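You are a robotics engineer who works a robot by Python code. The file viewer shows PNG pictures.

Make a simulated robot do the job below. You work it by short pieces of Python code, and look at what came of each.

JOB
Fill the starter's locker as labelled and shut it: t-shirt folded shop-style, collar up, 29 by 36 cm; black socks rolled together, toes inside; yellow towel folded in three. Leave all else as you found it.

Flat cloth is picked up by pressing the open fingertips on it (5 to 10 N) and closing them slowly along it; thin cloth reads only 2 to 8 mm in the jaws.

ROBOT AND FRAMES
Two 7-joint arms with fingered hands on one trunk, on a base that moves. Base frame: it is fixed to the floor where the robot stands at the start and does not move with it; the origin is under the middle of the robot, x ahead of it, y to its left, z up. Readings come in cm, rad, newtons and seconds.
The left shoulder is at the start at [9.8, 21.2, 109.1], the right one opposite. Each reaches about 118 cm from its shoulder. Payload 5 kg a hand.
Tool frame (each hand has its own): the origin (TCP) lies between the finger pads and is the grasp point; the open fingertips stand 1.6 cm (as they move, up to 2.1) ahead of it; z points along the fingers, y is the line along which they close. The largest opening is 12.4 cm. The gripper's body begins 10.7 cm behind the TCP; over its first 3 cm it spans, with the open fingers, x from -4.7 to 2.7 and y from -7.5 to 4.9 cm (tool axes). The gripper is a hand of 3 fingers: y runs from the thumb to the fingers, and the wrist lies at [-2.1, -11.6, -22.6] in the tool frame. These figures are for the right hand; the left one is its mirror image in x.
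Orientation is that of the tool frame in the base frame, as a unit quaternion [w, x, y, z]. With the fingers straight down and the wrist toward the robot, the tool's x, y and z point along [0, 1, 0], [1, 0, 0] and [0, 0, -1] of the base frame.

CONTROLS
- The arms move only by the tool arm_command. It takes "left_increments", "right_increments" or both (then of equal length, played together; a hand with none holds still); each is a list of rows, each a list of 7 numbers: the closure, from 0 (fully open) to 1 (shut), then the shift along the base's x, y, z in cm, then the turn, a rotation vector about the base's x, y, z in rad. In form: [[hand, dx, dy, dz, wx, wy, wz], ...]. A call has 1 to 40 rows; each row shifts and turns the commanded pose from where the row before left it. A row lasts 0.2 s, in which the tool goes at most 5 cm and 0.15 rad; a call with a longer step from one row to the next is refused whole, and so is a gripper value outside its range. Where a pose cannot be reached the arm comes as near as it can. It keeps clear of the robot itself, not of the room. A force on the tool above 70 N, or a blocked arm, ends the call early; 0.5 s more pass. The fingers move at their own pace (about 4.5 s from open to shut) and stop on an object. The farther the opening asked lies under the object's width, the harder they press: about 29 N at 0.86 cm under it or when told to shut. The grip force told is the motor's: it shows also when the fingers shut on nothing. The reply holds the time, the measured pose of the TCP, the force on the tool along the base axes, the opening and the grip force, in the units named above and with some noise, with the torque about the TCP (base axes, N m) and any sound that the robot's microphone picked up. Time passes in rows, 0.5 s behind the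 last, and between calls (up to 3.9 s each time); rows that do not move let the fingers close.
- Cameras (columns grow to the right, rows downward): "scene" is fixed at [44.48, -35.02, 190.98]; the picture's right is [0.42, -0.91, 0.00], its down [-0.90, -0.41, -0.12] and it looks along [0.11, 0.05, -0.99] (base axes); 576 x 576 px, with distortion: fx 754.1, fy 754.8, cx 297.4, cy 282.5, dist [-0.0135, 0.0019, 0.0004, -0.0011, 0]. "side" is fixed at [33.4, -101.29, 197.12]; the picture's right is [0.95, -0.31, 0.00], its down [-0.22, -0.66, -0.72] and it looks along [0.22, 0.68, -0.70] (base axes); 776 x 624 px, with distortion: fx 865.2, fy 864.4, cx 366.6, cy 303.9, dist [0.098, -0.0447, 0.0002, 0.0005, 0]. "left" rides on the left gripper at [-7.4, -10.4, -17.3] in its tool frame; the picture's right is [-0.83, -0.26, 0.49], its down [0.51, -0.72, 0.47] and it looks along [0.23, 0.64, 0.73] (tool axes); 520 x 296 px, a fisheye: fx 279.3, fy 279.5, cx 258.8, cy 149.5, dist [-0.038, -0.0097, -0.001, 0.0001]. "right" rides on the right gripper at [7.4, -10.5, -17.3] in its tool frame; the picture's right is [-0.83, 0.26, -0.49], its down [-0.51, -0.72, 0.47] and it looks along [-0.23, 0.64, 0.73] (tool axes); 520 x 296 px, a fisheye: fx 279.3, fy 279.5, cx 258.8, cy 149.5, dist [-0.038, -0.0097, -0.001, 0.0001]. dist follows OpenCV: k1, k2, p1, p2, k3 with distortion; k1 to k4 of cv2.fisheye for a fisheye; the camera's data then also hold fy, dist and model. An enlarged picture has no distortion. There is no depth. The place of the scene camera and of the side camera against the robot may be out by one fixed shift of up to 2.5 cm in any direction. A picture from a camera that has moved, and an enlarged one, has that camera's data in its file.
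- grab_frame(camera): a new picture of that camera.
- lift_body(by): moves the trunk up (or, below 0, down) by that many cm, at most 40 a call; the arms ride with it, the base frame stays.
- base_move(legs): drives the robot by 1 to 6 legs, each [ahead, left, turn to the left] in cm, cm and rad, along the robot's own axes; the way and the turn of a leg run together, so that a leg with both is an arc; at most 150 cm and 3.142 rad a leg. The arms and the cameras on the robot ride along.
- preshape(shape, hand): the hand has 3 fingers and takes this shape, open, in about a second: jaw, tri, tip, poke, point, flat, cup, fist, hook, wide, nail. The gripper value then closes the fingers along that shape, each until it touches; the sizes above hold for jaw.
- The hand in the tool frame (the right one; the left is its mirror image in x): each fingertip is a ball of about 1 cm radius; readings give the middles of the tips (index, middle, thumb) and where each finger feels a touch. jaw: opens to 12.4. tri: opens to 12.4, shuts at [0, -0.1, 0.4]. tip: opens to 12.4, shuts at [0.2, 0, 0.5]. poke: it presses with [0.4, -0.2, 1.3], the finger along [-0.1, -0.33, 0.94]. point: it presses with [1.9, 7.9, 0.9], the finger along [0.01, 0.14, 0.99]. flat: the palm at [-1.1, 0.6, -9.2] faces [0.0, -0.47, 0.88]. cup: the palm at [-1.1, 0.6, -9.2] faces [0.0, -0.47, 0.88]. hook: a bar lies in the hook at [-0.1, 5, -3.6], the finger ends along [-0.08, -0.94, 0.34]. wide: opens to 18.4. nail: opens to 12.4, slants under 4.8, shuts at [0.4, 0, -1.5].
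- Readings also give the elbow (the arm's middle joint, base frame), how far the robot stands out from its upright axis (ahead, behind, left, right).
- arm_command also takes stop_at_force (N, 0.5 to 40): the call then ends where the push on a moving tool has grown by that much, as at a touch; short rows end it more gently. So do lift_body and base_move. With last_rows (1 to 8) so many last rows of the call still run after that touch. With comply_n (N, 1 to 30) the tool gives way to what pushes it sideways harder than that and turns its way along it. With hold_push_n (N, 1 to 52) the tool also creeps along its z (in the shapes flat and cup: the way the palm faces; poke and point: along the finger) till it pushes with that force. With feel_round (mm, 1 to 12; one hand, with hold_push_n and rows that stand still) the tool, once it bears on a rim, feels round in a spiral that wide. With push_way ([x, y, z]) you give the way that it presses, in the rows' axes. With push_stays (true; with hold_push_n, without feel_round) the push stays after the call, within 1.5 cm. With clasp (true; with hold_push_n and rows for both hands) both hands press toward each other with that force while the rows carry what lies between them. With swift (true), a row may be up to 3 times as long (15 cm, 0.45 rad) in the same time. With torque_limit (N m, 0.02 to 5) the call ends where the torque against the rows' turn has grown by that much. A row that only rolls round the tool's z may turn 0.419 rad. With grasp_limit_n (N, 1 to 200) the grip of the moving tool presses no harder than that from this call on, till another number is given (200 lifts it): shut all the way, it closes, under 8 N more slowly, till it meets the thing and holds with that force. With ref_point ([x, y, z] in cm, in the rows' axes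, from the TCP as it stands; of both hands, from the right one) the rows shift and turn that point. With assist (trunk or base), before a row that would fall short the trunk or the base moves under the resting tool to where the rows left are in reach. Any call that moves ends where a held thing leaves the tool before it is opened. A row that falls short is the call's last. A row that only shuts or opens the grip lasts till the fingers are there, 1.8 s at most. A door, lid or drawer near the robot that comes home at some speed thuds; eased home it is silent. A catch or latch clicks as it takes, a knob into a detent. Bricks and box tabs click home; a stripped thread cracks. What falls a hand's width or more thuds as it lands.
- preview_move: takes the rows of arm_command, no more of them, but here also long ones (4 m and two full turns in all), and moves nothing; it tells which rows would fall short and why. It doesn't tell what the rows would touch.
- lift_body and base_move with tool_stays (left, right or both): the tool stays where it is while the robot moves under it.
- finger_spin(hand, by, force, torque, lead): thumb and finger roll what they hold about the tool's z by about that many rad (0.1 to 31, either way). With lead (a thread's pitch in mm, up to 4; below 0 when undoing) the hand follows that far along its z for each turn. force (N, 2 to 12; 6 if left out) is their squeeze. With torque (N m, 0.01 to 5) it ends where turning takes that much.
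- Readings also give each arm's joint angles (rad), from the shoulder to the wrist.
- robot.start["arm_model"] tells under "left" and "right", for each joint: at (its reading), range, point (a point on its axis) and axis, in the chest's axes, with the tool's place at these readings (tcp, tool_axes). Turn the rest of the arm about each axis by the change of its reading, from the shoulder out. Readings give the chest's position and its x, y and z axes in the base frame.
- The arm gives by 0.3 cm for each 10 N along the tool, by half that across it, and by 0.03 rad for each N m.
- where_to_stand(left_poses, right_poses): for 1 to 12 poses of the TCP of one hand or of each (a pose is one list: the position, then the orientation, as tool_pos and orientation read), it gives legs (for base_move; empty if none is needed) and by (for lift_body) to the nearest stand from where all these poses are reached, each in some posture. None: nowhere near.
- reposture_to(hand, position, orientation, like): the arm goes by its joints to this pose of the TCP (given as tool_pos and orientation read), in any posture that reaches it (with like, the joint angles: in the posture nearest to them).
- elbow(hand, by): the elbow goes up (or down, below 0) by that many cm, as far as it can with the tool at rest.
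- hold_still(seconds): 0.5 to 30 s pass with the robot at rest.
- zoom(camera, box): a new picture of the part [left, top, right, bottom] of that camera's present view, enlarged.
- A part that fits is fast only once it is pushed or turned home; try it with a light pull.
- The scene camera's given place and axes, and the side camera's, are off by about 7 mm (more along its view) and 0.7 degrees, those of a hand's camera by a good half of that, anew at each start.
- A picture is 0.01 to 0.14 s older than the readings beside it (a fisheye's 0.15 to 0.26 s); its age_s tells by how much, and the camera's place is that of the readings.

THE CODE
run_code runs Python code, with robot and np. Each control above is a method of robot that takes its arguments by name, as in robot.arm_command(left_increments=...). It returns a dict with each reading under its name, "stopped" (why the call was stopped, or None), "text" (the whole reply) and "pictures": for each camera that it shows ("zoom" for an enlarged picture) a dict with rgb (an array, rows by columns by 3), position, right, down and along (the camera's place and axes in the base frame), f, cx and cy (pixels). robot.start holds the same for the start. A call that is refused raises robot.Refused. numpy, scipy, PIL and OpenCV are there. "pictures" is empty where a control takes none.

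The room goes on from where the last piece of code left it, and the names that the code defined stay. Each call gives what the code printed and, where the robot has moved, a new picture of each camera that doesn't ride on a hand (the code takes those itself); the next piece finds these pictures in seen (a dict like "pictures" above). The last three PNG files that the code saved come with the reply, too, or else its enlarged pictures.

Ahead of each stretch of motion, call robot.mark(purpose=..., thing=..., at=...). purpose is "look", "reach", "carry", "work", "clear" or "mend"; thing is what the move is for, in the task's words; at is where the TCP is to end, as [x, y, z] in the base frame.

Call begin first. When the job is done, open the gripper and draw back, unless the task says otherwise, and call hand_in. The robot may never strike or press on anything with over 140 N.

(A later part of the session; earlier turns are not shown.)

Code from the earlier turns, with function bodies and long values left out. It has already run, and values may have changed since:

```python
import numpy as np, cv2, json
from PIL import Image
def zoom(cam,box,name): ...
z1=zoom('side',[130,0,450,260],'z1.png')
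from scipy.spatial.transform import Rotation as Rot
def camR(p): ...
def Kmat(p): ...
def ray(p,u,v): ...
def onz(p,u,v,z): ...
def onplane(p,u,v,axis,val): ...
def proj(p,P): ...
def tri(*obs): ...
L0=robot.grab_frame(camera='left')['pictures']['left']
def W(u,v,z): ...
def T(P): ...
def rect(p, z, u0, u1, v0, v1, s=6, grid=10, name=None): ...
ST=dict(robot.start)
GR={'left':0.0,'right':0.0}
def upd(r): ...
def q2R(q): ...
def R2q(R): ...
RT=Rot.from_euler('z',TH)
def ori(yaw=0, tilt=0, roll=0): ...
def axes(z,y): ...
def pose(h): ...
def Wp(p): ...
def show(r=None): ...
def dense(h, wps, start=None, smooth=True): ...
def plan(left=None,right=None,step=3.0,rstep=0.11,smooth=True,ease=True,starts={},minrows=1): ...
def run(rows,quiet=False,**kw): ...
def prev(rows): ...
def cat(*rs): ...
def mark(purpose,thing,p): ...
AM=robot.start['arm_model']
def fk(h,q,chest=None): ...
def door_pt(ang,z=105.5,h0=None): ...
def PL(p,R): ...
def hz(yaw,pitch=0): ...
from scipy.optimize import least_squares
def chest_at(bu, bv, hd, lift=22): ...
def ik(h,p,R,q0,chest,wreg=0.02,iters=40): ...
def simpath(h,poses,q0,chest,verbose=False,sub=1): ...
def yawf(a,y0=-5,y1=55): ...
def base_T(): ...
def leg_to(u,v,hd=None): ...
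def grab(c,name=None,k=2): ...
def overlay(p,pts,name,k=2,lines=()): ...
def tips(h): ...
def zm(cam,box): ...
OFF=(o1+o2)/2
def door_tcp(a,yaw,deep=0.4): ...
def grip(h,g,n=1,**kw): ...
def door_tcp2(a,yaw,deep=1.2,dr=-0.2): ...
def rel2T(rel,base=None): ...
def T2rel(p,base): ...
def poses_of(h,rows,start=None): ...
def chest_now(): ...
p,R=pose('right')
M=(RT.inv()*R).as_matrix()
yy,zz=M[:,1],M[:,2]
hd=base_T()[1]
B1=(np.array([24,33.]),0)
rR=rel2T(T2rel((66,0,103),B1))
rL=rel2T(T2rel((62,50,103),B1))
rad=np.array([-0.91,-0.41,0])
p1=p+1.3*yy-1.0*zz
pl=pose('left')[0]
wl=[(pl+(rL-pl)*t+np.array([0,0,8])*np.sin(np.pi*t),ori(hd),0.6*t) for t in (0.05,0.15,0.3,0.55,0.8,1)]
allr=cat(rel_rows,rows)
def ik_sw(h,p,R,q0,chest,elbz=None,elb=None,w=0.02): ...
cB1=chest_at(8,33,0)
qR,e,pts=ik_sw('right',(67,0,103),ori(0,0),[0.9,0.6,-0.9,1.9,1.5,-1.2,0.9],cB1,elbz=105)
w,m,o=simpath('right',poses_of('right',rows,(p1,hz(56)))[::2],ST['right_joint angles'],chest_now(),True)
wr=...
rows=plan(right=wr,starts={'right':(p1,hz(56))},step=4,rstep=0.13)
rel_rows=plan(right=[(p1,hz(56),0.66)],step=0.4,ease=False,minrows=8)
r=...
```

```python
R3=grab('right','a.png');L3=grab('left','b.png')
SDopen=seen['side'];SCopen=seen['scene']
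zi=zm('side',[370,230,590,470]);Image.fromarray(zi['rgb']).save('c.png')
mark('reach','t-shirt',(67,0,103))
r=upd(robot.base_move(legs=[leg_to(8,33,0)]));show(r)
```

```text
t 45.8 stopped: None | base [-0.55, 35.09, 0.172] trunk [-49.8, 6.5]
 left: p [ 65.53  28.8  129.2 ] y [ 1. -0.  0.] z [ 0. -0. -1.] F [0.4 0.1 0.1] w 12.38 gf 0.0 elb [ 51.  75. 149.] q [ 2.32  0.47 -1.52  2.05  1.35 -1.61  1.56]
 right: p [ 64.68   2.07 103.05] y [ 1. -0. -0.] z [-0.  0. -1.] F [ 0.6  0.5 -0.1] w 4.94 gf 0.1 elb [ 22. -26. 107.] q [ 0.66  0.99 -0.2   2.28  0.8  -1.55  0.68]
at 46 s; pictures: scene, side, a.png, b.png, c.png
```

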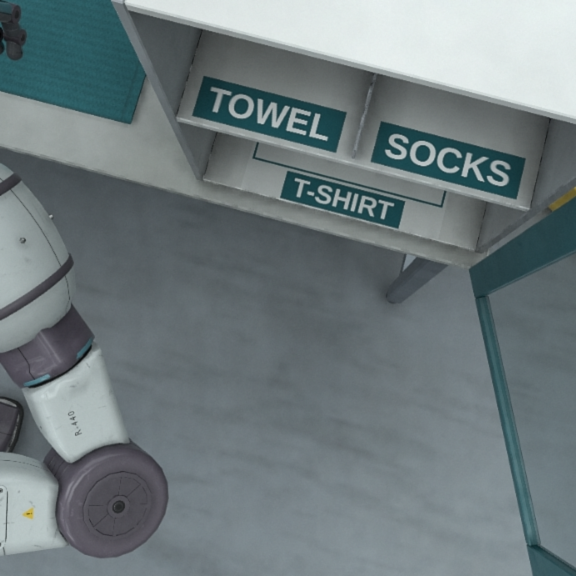

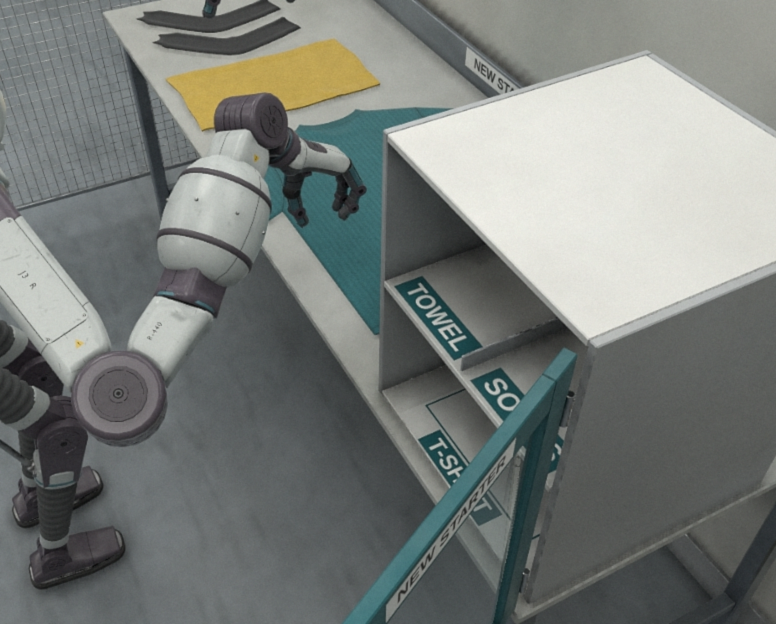

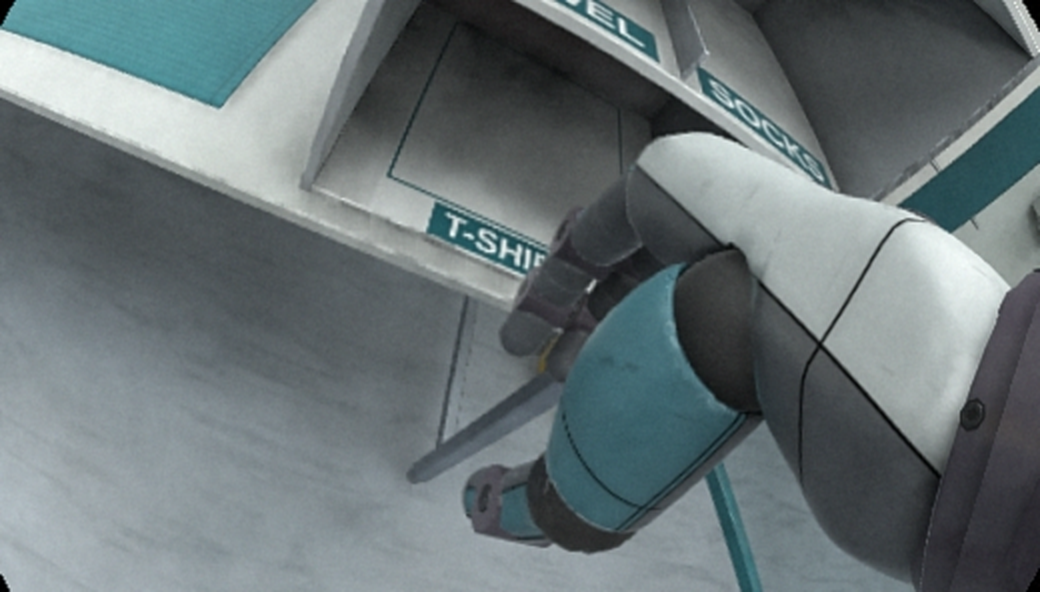

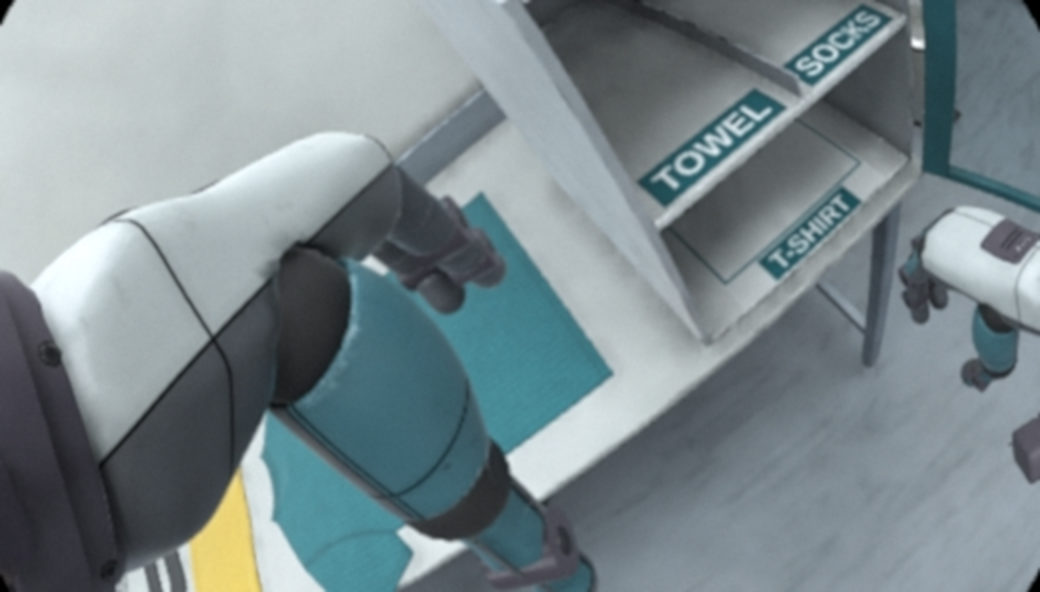

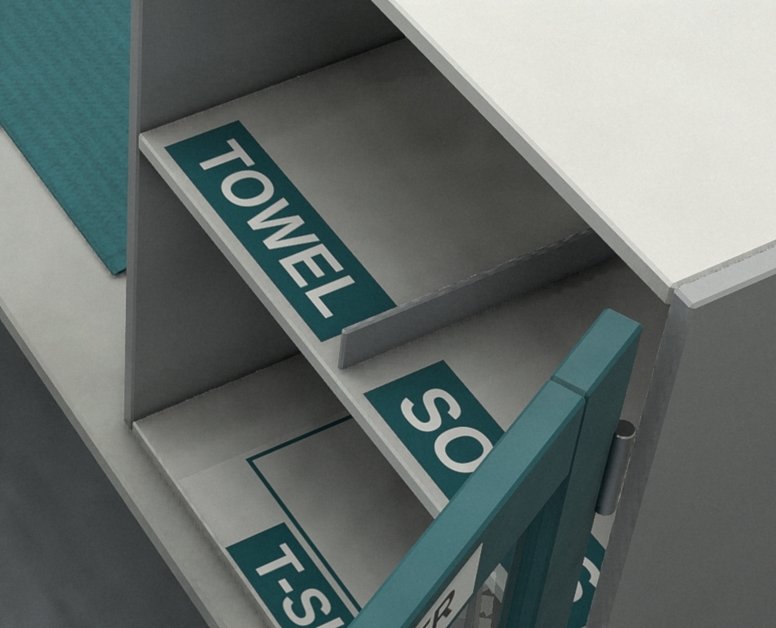

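```python
ZT=79.4
def fixc(p):
    p=dict(p);p['position']=np.array(p['position'])+Wp(OFF);return p
L4=grab('left');R4=grab('right')
zs=fixc(zm('side',[100,0,330,140]))
rect(L4,ZT+0.3,50,140,-25,75,s=9,name='a.png');rect(R4,ZT+0.3,50,140,-25,75,s=9,name='b.png')
rect(zs,ZT+0.5,55,125,60,150,s=10,name='c.png');
```

```text
at 46 s; pictures: a.png, b.png, c.png
```

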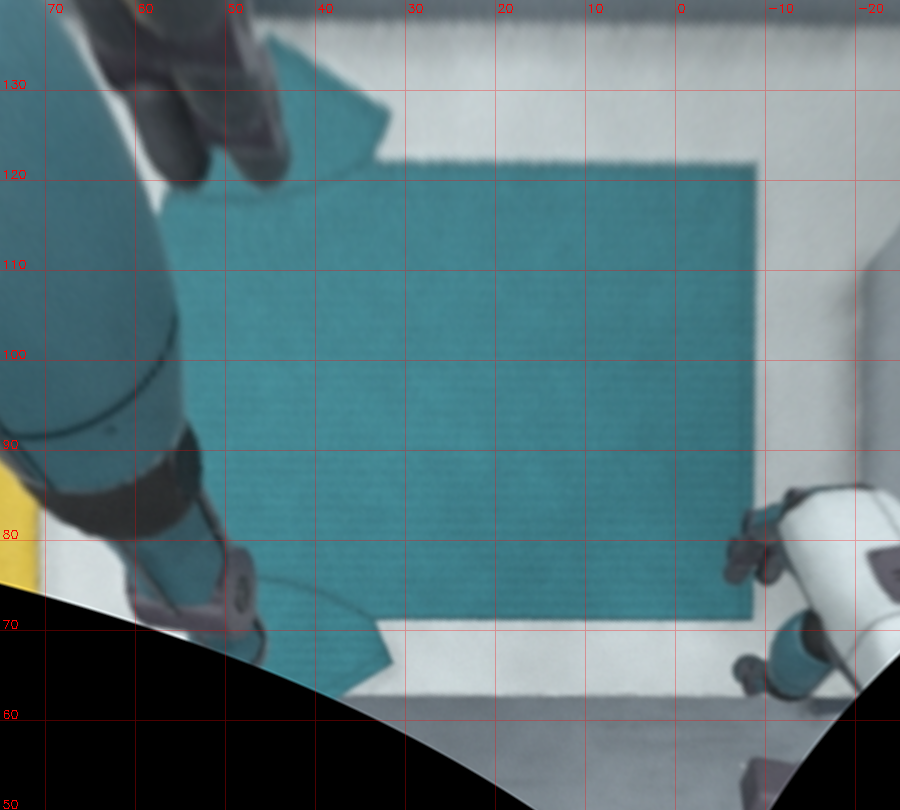

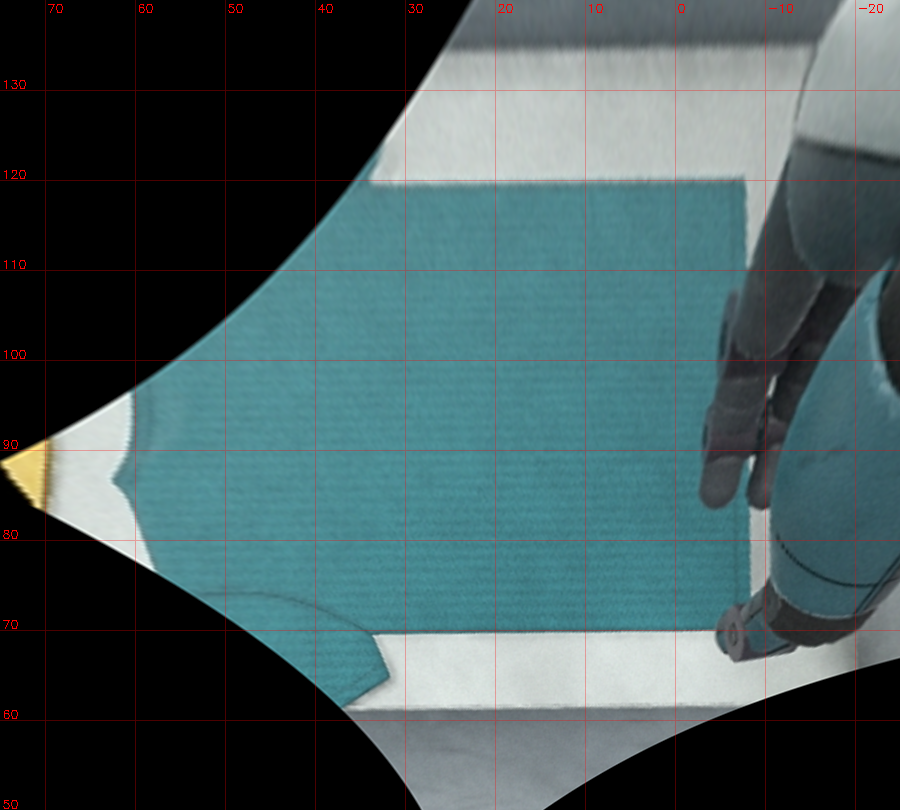

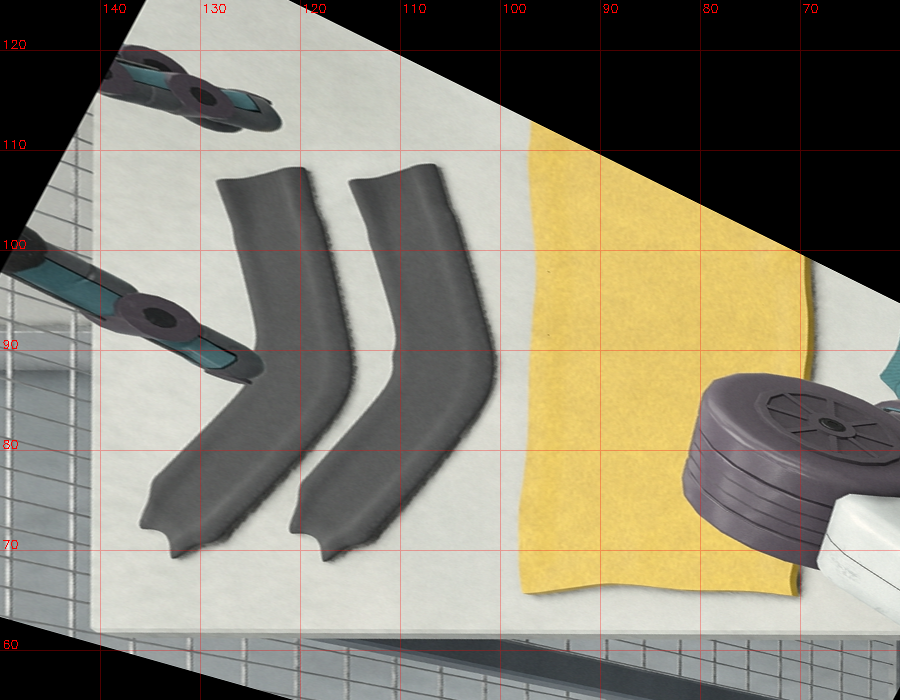

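```python
zc=ZT+0.3
truth=dict(hn=(69.9,-8.6,zc),hf=(119.9,-8.5,zc),an=(69.8,33.6,zc),cn=(64.8,31.8,zc),af=(119.8,33.6,zc),oFL=tuple(np.array([67.6,-27.7,81.6])+OFF),oFR=tuple(np.array([67.6,-56.6,81.6])+OFF),ht=(57.8,-23,112.2))
obs=[]
for k,uv in dict(hn=(71.1,-8.6),hf=(121.9,-9.0),an=(71.2,33.4),cn=(66.4,31.5),af=(122.1,33.6)).items(): obs.append((L4,proj(L4,W(*uv,zc))[0],truth[k]))
for k,uv in dict(hn=(612,374),hf=(482,193),an=(398,531),cn=(413,553),oFL=(726,281),oFR=(861,163)).items(): obs.append((L3,np.array(uv)/2-0.25,truth[k]))
for k,uv in dict(hn=(618,490),oFL=(742,394),oFR=(897,253),ht=(689,383)).items(): obs.append((L0,np.array(uv)/2-0.25,truth[k]))
def adj(p,x):
    p=dict(p);C=camR(p);C2=Rot.from_rotvec(x[:3]).as_matrix()@C
    p['position']=np.array(p['position'])+C.T@x[3:6];p['right'],p['down'],p['along']=C2;return p
def res(x): return np.r_[np.concatenate([proj(adj(p,x),Wp(P))[0]-uv for p,uv,P in obs]),x[3:]/0.3]
s=least_squares(res,np.zeros(6));XL=s.x;print(np.degrees(XL[:3]),XL[3:],'\n',res(np.zeros(6))[:-3],'\n',s.fun[:-3])
CAL={'left':XL,'right':np.zeros(6)}
def G(c,name=None,k=2):
    p=grab(c,name,k);return adj(p,CAL[c]) if c in CAL else fixc(p)
def ZM(c,box,name=None):
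    p=zm(c,box)
    if name: Image.fromarray(p['rgb']).save(name)
    return adj(p,CAL[c]) if c in CAL else fixc(p)
rect(adj(L4,XL),zc,50,140,-25,75,s=9,name='a.png');rect(fixc(z1),zc,50,125,20,75,s=12,grid=5,name='b.png');
for n,uv in dict(cuffTop=(92,493),edgeAtTable=(112,313),sh=(372,92),cuffLow=(428,577),pit=(541,499)).items(): pass
```

```text
[-0.52  0.66  0.05] [ 1.72  2.25 -1.14] 
 [ 2.47  3.61  2.1   3.62  1.32  5.28  1.28  6.29  2.06  4.42  3.45  4.71  2.    3.8   0.6   5.38  2.12  5.33  4.61  7.3   4.25  4.47  2.49  3.98
  6.05  6.89  5.37  4.12 17.86 23.74] 
 [-1.15 -3.34 -1.26  0.33 -2.9  -1.6  -3.   -0.57  0.    0.71 -0.03 -1.23  1.16  1.37 -1.57 -0.3  -0.41 -0.54  0.5   1.49  0.1  -0.54 -1.45 -2.72
  1.67 -0.03  1.14 -2.22  6.65  8.14]
at 46 s; pictures: a.png, b.png
```

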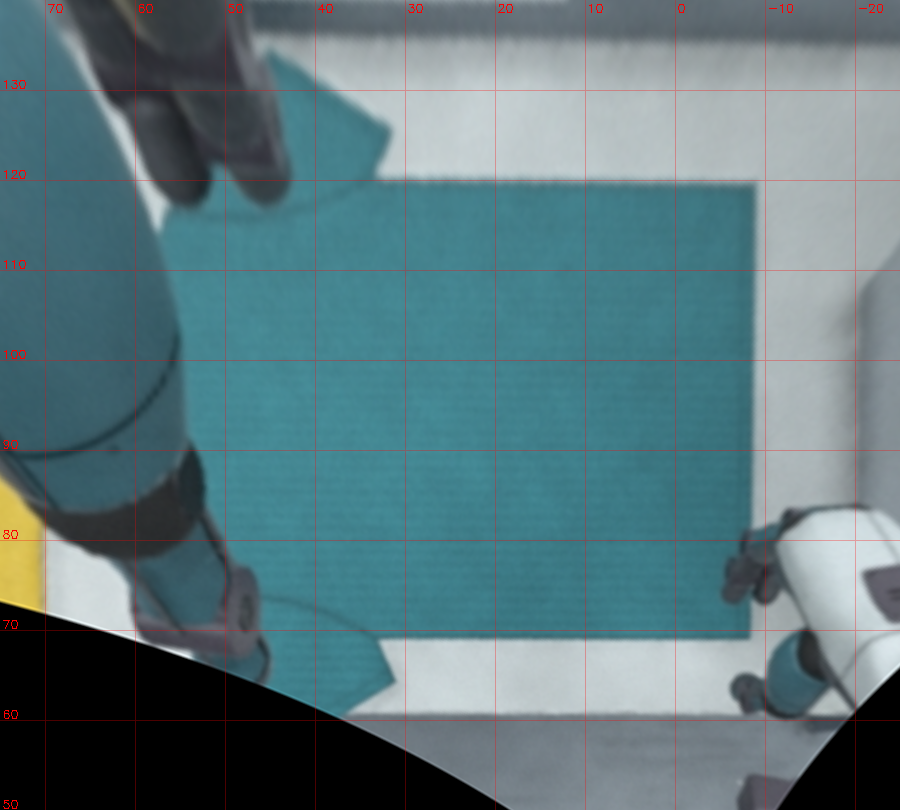

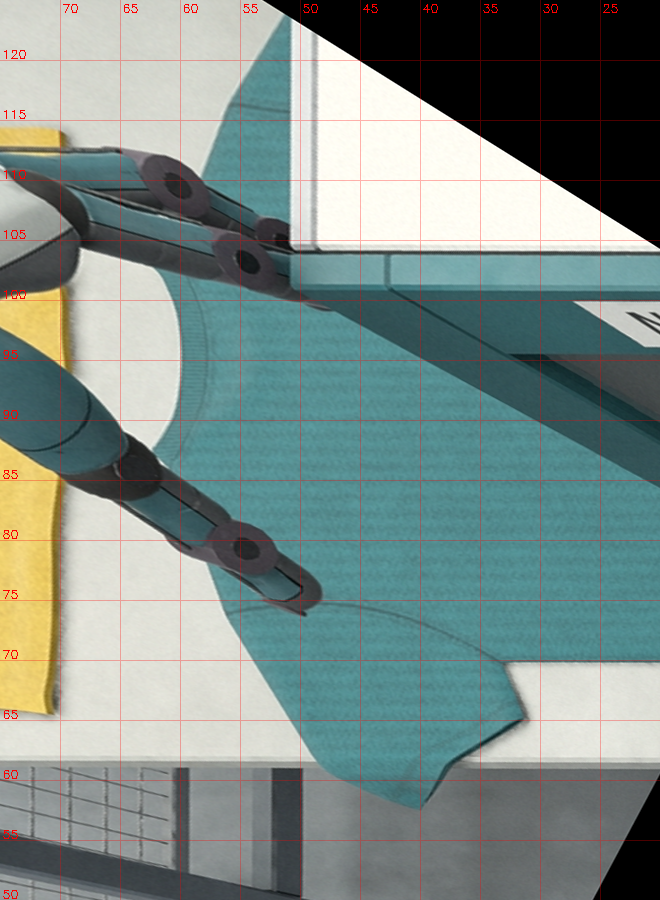

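```python
obs=obs[:-1]
s=least_squares(res,np.zeros(6));XL=s.x;print(np.degrees(XL[:3]),XL[3:],'\n',s.fun[:-3]);CAL['left']=XL
rect(adj(L4,XL),zc,50,140,-25,75,s=9,name='a.png')
ql=ST['left_joint angles'];qr=ST['right_joint angles']
rows=plan(left=[((66,44,105),ori(0,0),0.4),((66,47,86),ori(0,0),0.6)],right=[((69,-2,95),ori(),0.6),((72.5,-5,86),ori(),0.6)],step=4)
prev(rows)
w,m,o=simpath('left',poses_of('left',rows)[::2]+[((66,47,81),ori()),((72,47,91),ori(0,-10)),((82,47,92),ori(0,-25)),((93,47,84),ori(0,-45))],ql,chest_now(),True)
print(ST['chest position'],T(ST['chest position']))
```

```text
[ 0.92 -0.55 -0.25] [ 0.01  0.07 -0.49] 
 [-1.13 -1.18 -1.25 -0.7  -1.35 -0.41 -1.4   0.51 -0.85 -0.2   0.61 -0.47 -0.83 -0.56 -1.    0.58  0.56  0.42  1.27  2.33  0.73  0.11 -0.07 -1.56
  2.81  1.5   1.75 -0.51]
preview 14 rows: every row is in reach
left fingertips at the last pose, as now bent (base frame): [[63.9, 57.9, 85.6], [63.5, 60.4, 85.5], [49.6, 56.3, 85.8]]
right fingertips at the last pose, as now bent (base frame): [[75.4, 8.9, 85.6], [75.8, 6.6, 85.6], [68.6, 6.9, 85.8]]
[ 66.  30. 128.] err 0.0 q [ 2.4   0.5  -1.63  2.07  1.37 -1.52  1.57] elb [ 50.  76. 151.] wr [ 54.  32. 151.] m0.44 j4
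[ 66.  35. 122.] err 0.0 q [ 2.34  0.61 -1.69  2.17  1.28 -1.47  1.58] elb [ 48.  81. 148.] wr [ 54.  37. 145.] m0.35 j4
[ 66.  39. 116.] err 0.0 q [ 2.27  0.71 -1.77  2.24  1.15 -1.41  1.58] elb [ 47.  85. 144.] wr [ 54.  41. 139.] m0.27 j4
[ 66.  43. 109.] err 0.0 q [ 2.18  0.78 -1.85  2.28  1.   -1.36  1.6 ] elb [ 46.  88. 140.] wr [ 54.  45. 132.] m0.24 j4
[ 66.  45. 102.] err 0.0 q [ 2.09  0.82 -1.92  2.28  0.84 -1.3   1.63] elb [ 46.  89. 136.] wr [ 54.  47. 125.] m0.24 j4
[66. 46. 95.] err 0.0 q [ 1.93  0.84 -1.94  2.24  0.68 -1.27  1.63] elb [ 45.  90. 130.] wr [ 54.  48. 117.] m0.27 j4
[66. 47. 88.] err 0.0 q [ 1.78  0.84 -1.93  2.18  0.53 -1.23  1.65] elb [ 45.  90. 125.] wr [ 54.  49. 110.] m0.33 j4
[66 47 81] err 0.0 q [ 1.66  0.81 -1.93  2.1   0.42 -1.18  1.67] elb [ 45.  89. 121.] wr [ 54.  49. 104.] m0.41 j4
[72 47 91] err 0.0 q [ 1.87  0.78 -1.87  1.98  0.92 -1.16  1.39] elb [ 47.  88. 128.] wr [ 65.  49. 115.] m0.53 j4
[82 47 92] err 0.0 q [ 1.9   0.6  -1.84  1.51  1.4  -1.17  0.97] elb [ 52.  80. 129.] wr [ 81.  49. 117.] m0.72 j3
[93 47 84] err 1.6 q [ 1.71  0.1  -1.79  0.38  1.76 -1.41  0.27] elb [ 57.  58. 120.] wr [ 99.  49. 108.] m0.35 j4
[2.6, 36.11, 131.78] [  8.83  35.11 131.78]
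at 46 s; pictures: scene, side, a.png
```

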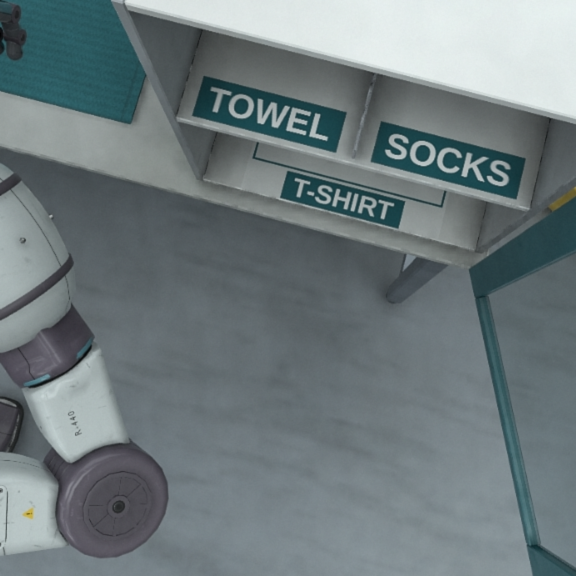

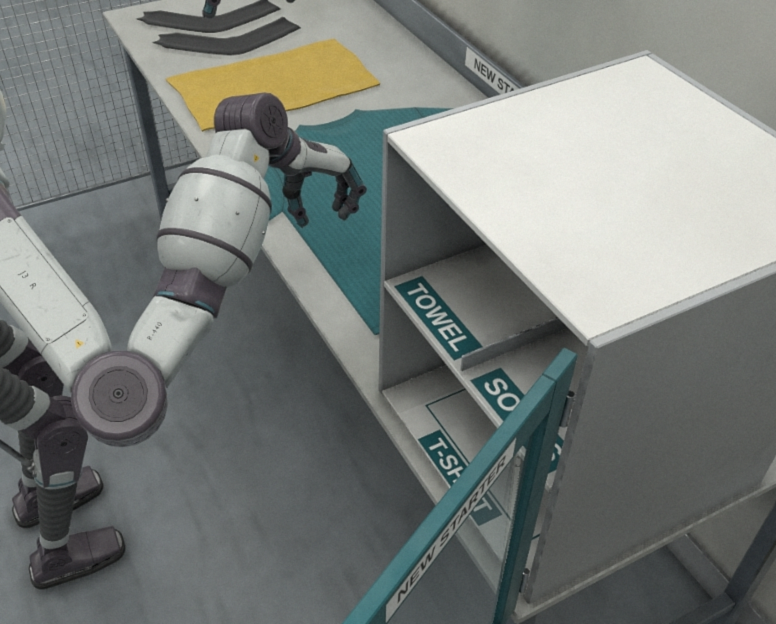

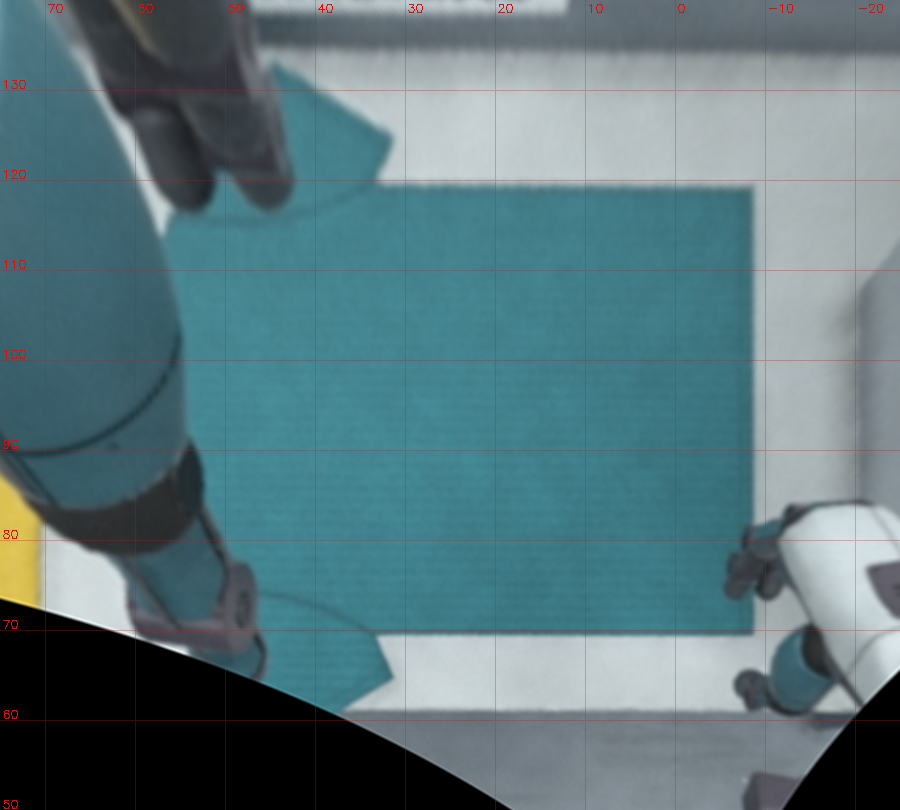

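```python
mark('reach','t-shirt',(73.1,-5.5,81.3))
rows=plan(left=[((66,43,105),ori(0,0),0.45),((65.5,46.5,83.2),ori(0,0),0.64)],right=[((70,-3,95),ori(),0.68),((73.1,-5.5,83.2),ori(),0.68)],step=3.6)
r=run(rows)
print(tips('left'),tips('right'))
La=G('left');Ra=G('right')
overlay(La,[(t[0],t[1],zc) for t in tips('left')],'a.png');overlay(Ra,[(t[0],t[1],zc) for t in tips('right')],'b.png',lines=[((69.9,-8.6,zc),(69.9,20,zc)),((69.9,-8.6,zc),(119.9,-8.6,zc))])
zq=ZM('scene',[20,20,180,180]);overlay(zq,list(tips('right')),'c.png',k=1)
```

```text
t 49.5 stopped: None | base [-0.56, 35.06, 0.172] trunk [-49.8, 6.5]
 left: p [65.35 46.25 83.25] y [ 1. -0.  0.] z [ 0.  0. -1.] F [ 0.2 -0.2  0.3] w 4.19 gf 0.1 elb [ 45.  88. 123.] q [ 1.72  0.81 -1.96  2.14  0.45 -1.21  1.69]
 right: p [73.   -5.66 83.3 ] y [ 1.   -0.    0.01] z [ 0.01 -0.   -1.  ] F [0.2 0.4 0.1] w 3.94 gf 0.1 elb [ 20. -23. 101.] q [ 0.54  0.89 -0.28  1.87  0.64 -1.13  0.45]
[[68.35 45.43 82.71]
 [68.49 47.75 82.78]
 [62.3  46.23 82.87]] [[76.04 -4.79 82.82]
 [75.92 -7.25 82.83]
 [69.91 -5.62 82.84]]
at 49 s; pictures: scene, side, a.png, b.png, c.png
```

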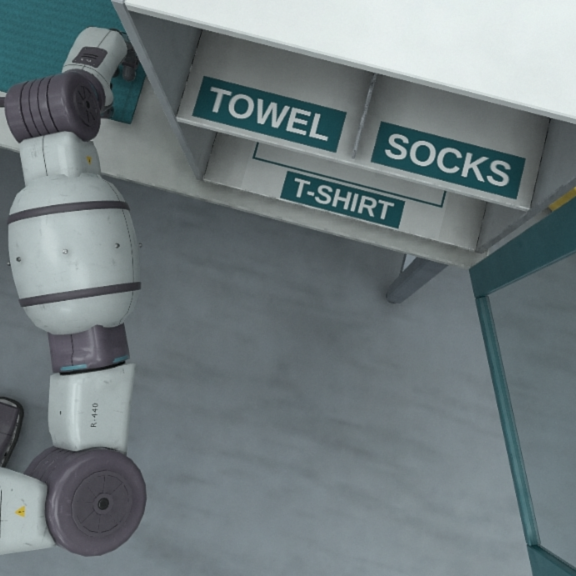

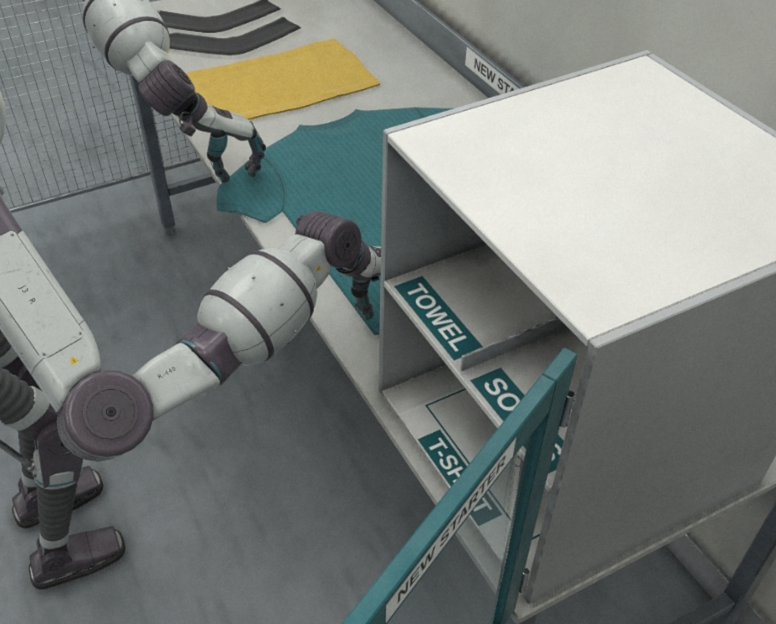

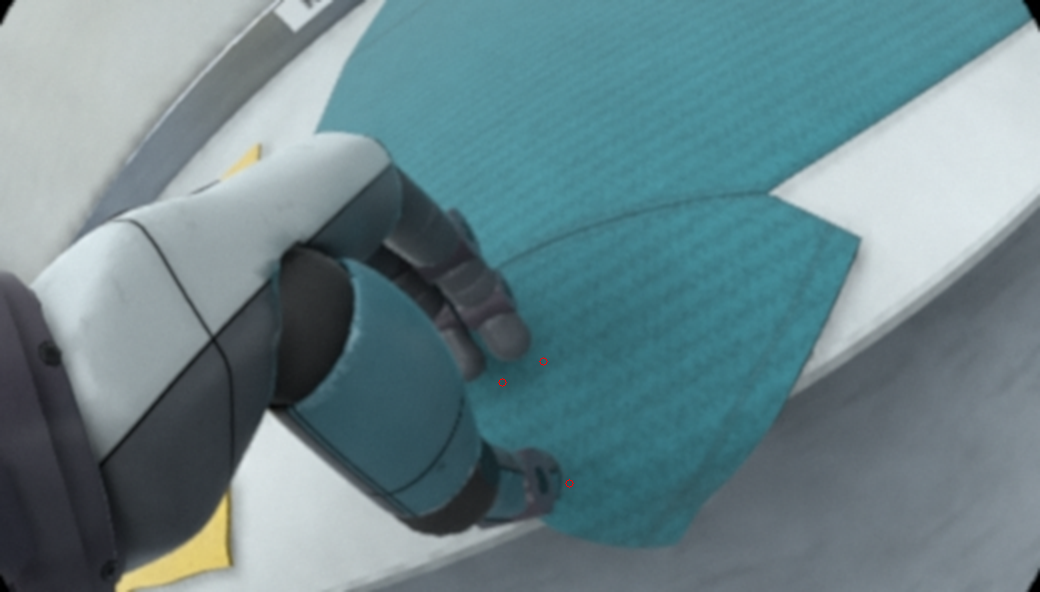

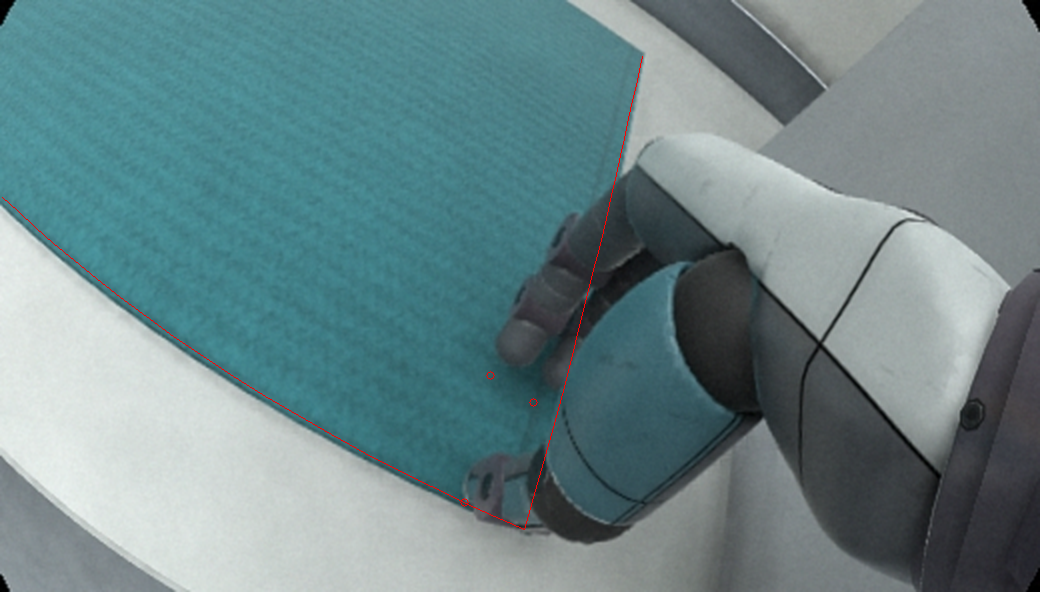

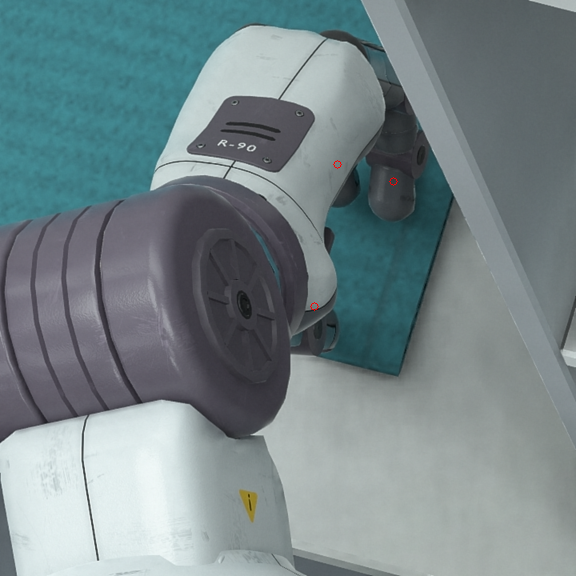

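```python
def ydir(h): return (RT.inv()*pose(h)[1]).as_matrix()[:,1]
def pinch_rows(h,keep=1,n0=7,dc=0.03,n=None,tail=3):
    g=GR[h];n=n or int(np.ceil((1-g)/dc));y=ydir(h).copy();y[2]=0;y/=np.linalg.norm(y)
    rows=[[g,0,0,0,0,0,0]]*n0
    for i in range(n):
        d=Wp(y*keep*(1-g)/n*6.0);rows=rows+[[g+(1-g)*(i+1)/n,*map(float,d),0,0,0]]
    return rows+[[1,0,0,0,0,0,0]]*tail
r=run({h+'_increments':[[GR[h],0,0,0,0,0,0]]*8 for h in('left','right')},hold_push_n=7)
print(r['text'][:200]);print(tips('left'),tips('right'))
```

```text
t 51.4 stopped: None | base [-0.56, 35.06, 0.172] trunk [-49.8, 6.5]
 left: p [65.29 46.32 81.8 ] y [ 1.   -0.    0.01] z [ 0.01  0.   -1.  ] F [ 0.5  0.4 10.3] w 4.35 gf 0.1 elb [ 45.  88. 122.] q [ 1.69  0.8  -1.96  2.12  0.42 -1.2   1.7 ]
 right: p [72.97 -5.66 81.78] y [ 1.   -0.    0.01] z [ 0.01  0.   -1.  ] F [ 0.3 -0.8  7.2] w 3.9 gf 0.1 elb [ 20. -22. 101.] q [ 0.52  0.87 -0.28  1.84  0.63 -1.1   0.44]
  > right_touch: [-, -, [0.48, -3.59, 1.68]]
t: 51.4
left_tool_pos: [56.26, 56.95, 81.8]
left_orientation: [0.002, 0.644, 0.765, 0.003]
left_force: [0.4, 0.5, 10.3]
left_mean force: [0.39, 0.0, 2.25]
left_ft_torque: [0.01, 0.09, -0.01]
left_grip
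[[68.48 45.51 81.29]
 [68.52 47.96 81.32]
 [61.92 46.35 81.38]] [[75.92 -4.92 81.31]
 [75.89 -7.25 81.32]
 [69.88 -5.61 81.31]]
at 52 s; pictures: scene, side
```

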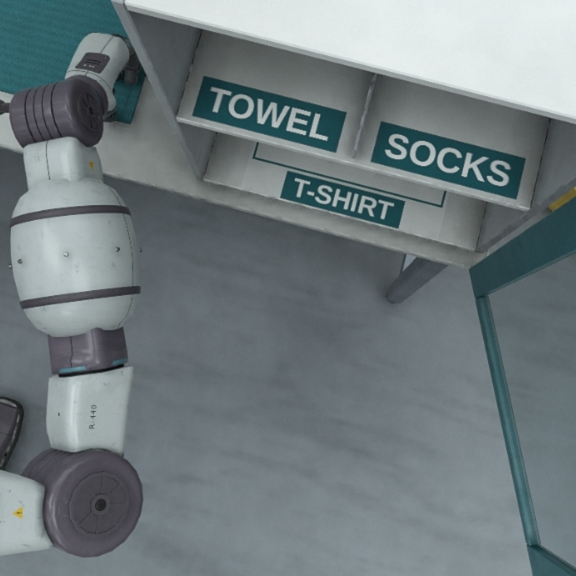

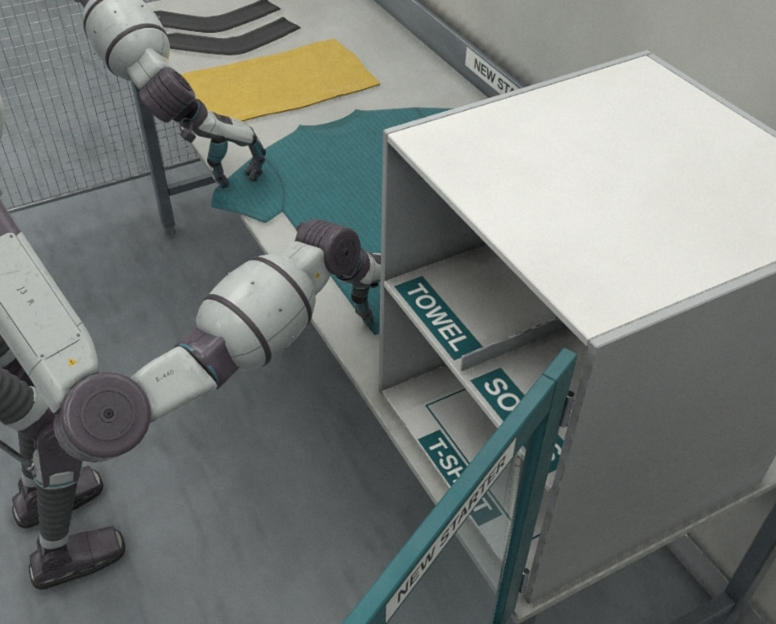

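```python
ZT=79.9;zc=80.2
n=12
r=run({h+'_increments':pinch_rows(h,n0=0,n=n) for h in('left','right')},hold_push_n=7,grasp_limit_n=200)
print(tips('left'),tips('right'))
ZM('left',[190,120,350,280],'a.png');ZM('right',[170,120,330,280],'b.png');ZM('side',[190,130,310,230],'c.png');
```

```text
t 55.0 stopped: None | base [-0.56, 35.06, 0.172] trunk [-49.8, 6.5]
 left: p [67.43 46.2  81.7 ] y [ 1.   -0.    0.01] z [ 0.01 -0.   -1.  ] F [-0.7 -1.8  7.8] w 0.45 gf 28.8 elb [ 45.  88. 122.] q [ 1.69  0.79 -1.94  2.07  0.44 -1.17  1.67]
 right: p [74.89 -5.62 81.65] y [ 1.   -0.    0.01] z [ 0.01  0.   -1.  ] F [-0.  -0.8  8. ] w 0.4 gf 29.2 elb [ 21. -21. 100.] q [ 0.57  0.85 -0.3   1.8   0.63 -1.1   0.42]
[[68.55 45.59 81.22]
 [68.14 47.67 81.52]
 [66.67 46.24 81.52]] [[75.83 -4.79 81.27]
 [75.7  -7.29 81.26]
 [74.21 -5.7  81.5 ]]
at 55 s; pictures: scene, side, a.png, b.png, c.png
```

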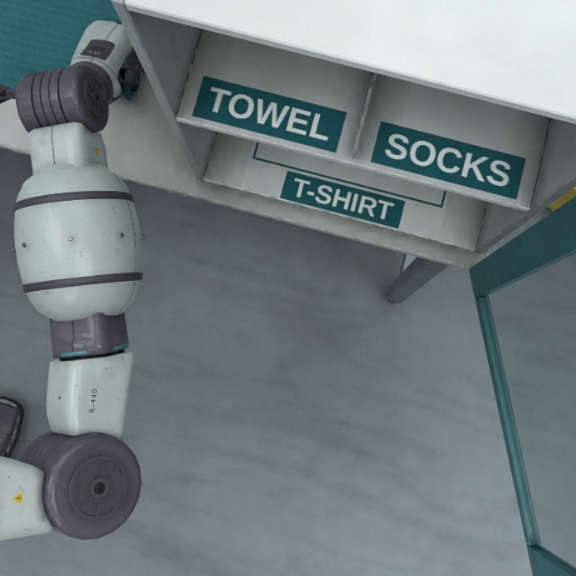

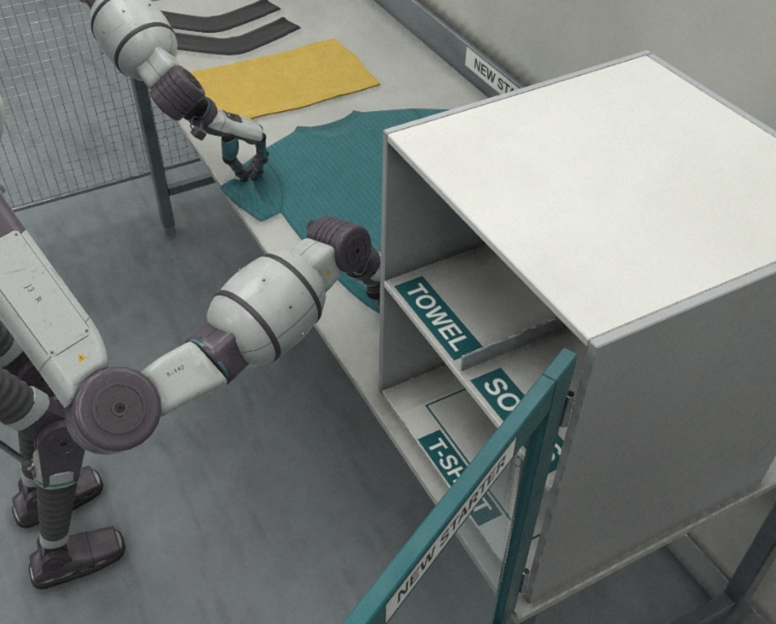

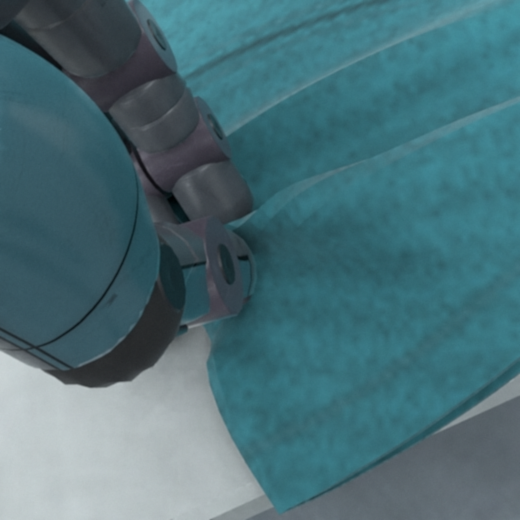

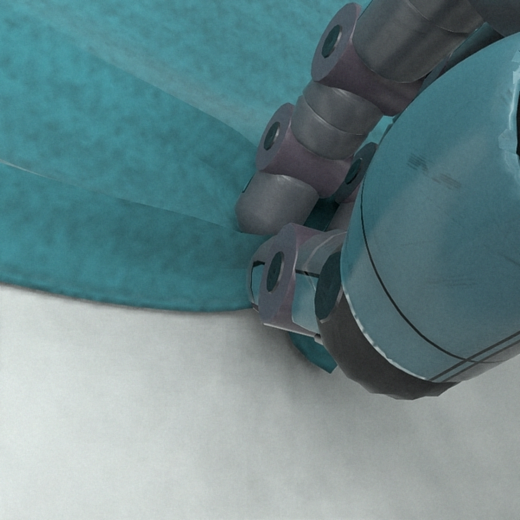

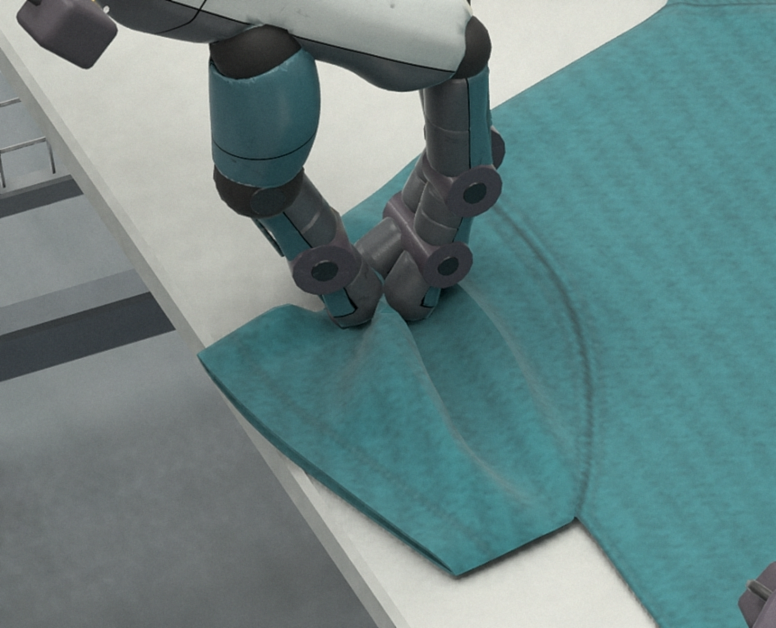

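```python
mark('work','t-shirt',(86.5,-5.6,83))
r=run(plan(left=[((68.8,46.3,86),ori(0,-3)),((73.5,46.4,91),ori(0,-8)),((81,46.5,93),ori(0,-13))],right=[((75.5,-5.6,84),ori(0,-5)),((77.7,-5.7,86.2),ori(0,-14)),((81,-5.8,87.2),ori(0,-24))],step=1.6))
G('left','a.png');G('right','b.png');ZM('side',[190,90,400,340],'c.png');
```

```text
t 59.3 stopped: None | base [-0.56, 35.06, 0.172] trunk [-49.8, 6.5]
 left: p [81.15 46.6  92.59] y [ 0.97  0.   -0.23] z [-0.23  0.   -0.97] F [ 0.3 -0.4  0.1] w 0.0 gf 29.3 elb [ 50.  83. 129.] q [ 1.89  0.67 -1.83  1.69  1.12 -1.11  1.18]
 right: p [81.15 -5.78 86.75] y [ 0.91 -0.   -0.41] z [-0.41 -0.01 -0.91] F [ 0.8  0.2 -0.6] w 0.11 gf 29.4 elb [ 37. -16. 104.] q [ 1.04  0.7  -0.48  1.4   0.8  -1.59  0.24]
at 60 s; pictures: scene, side, a.png, b.png, c.png
```

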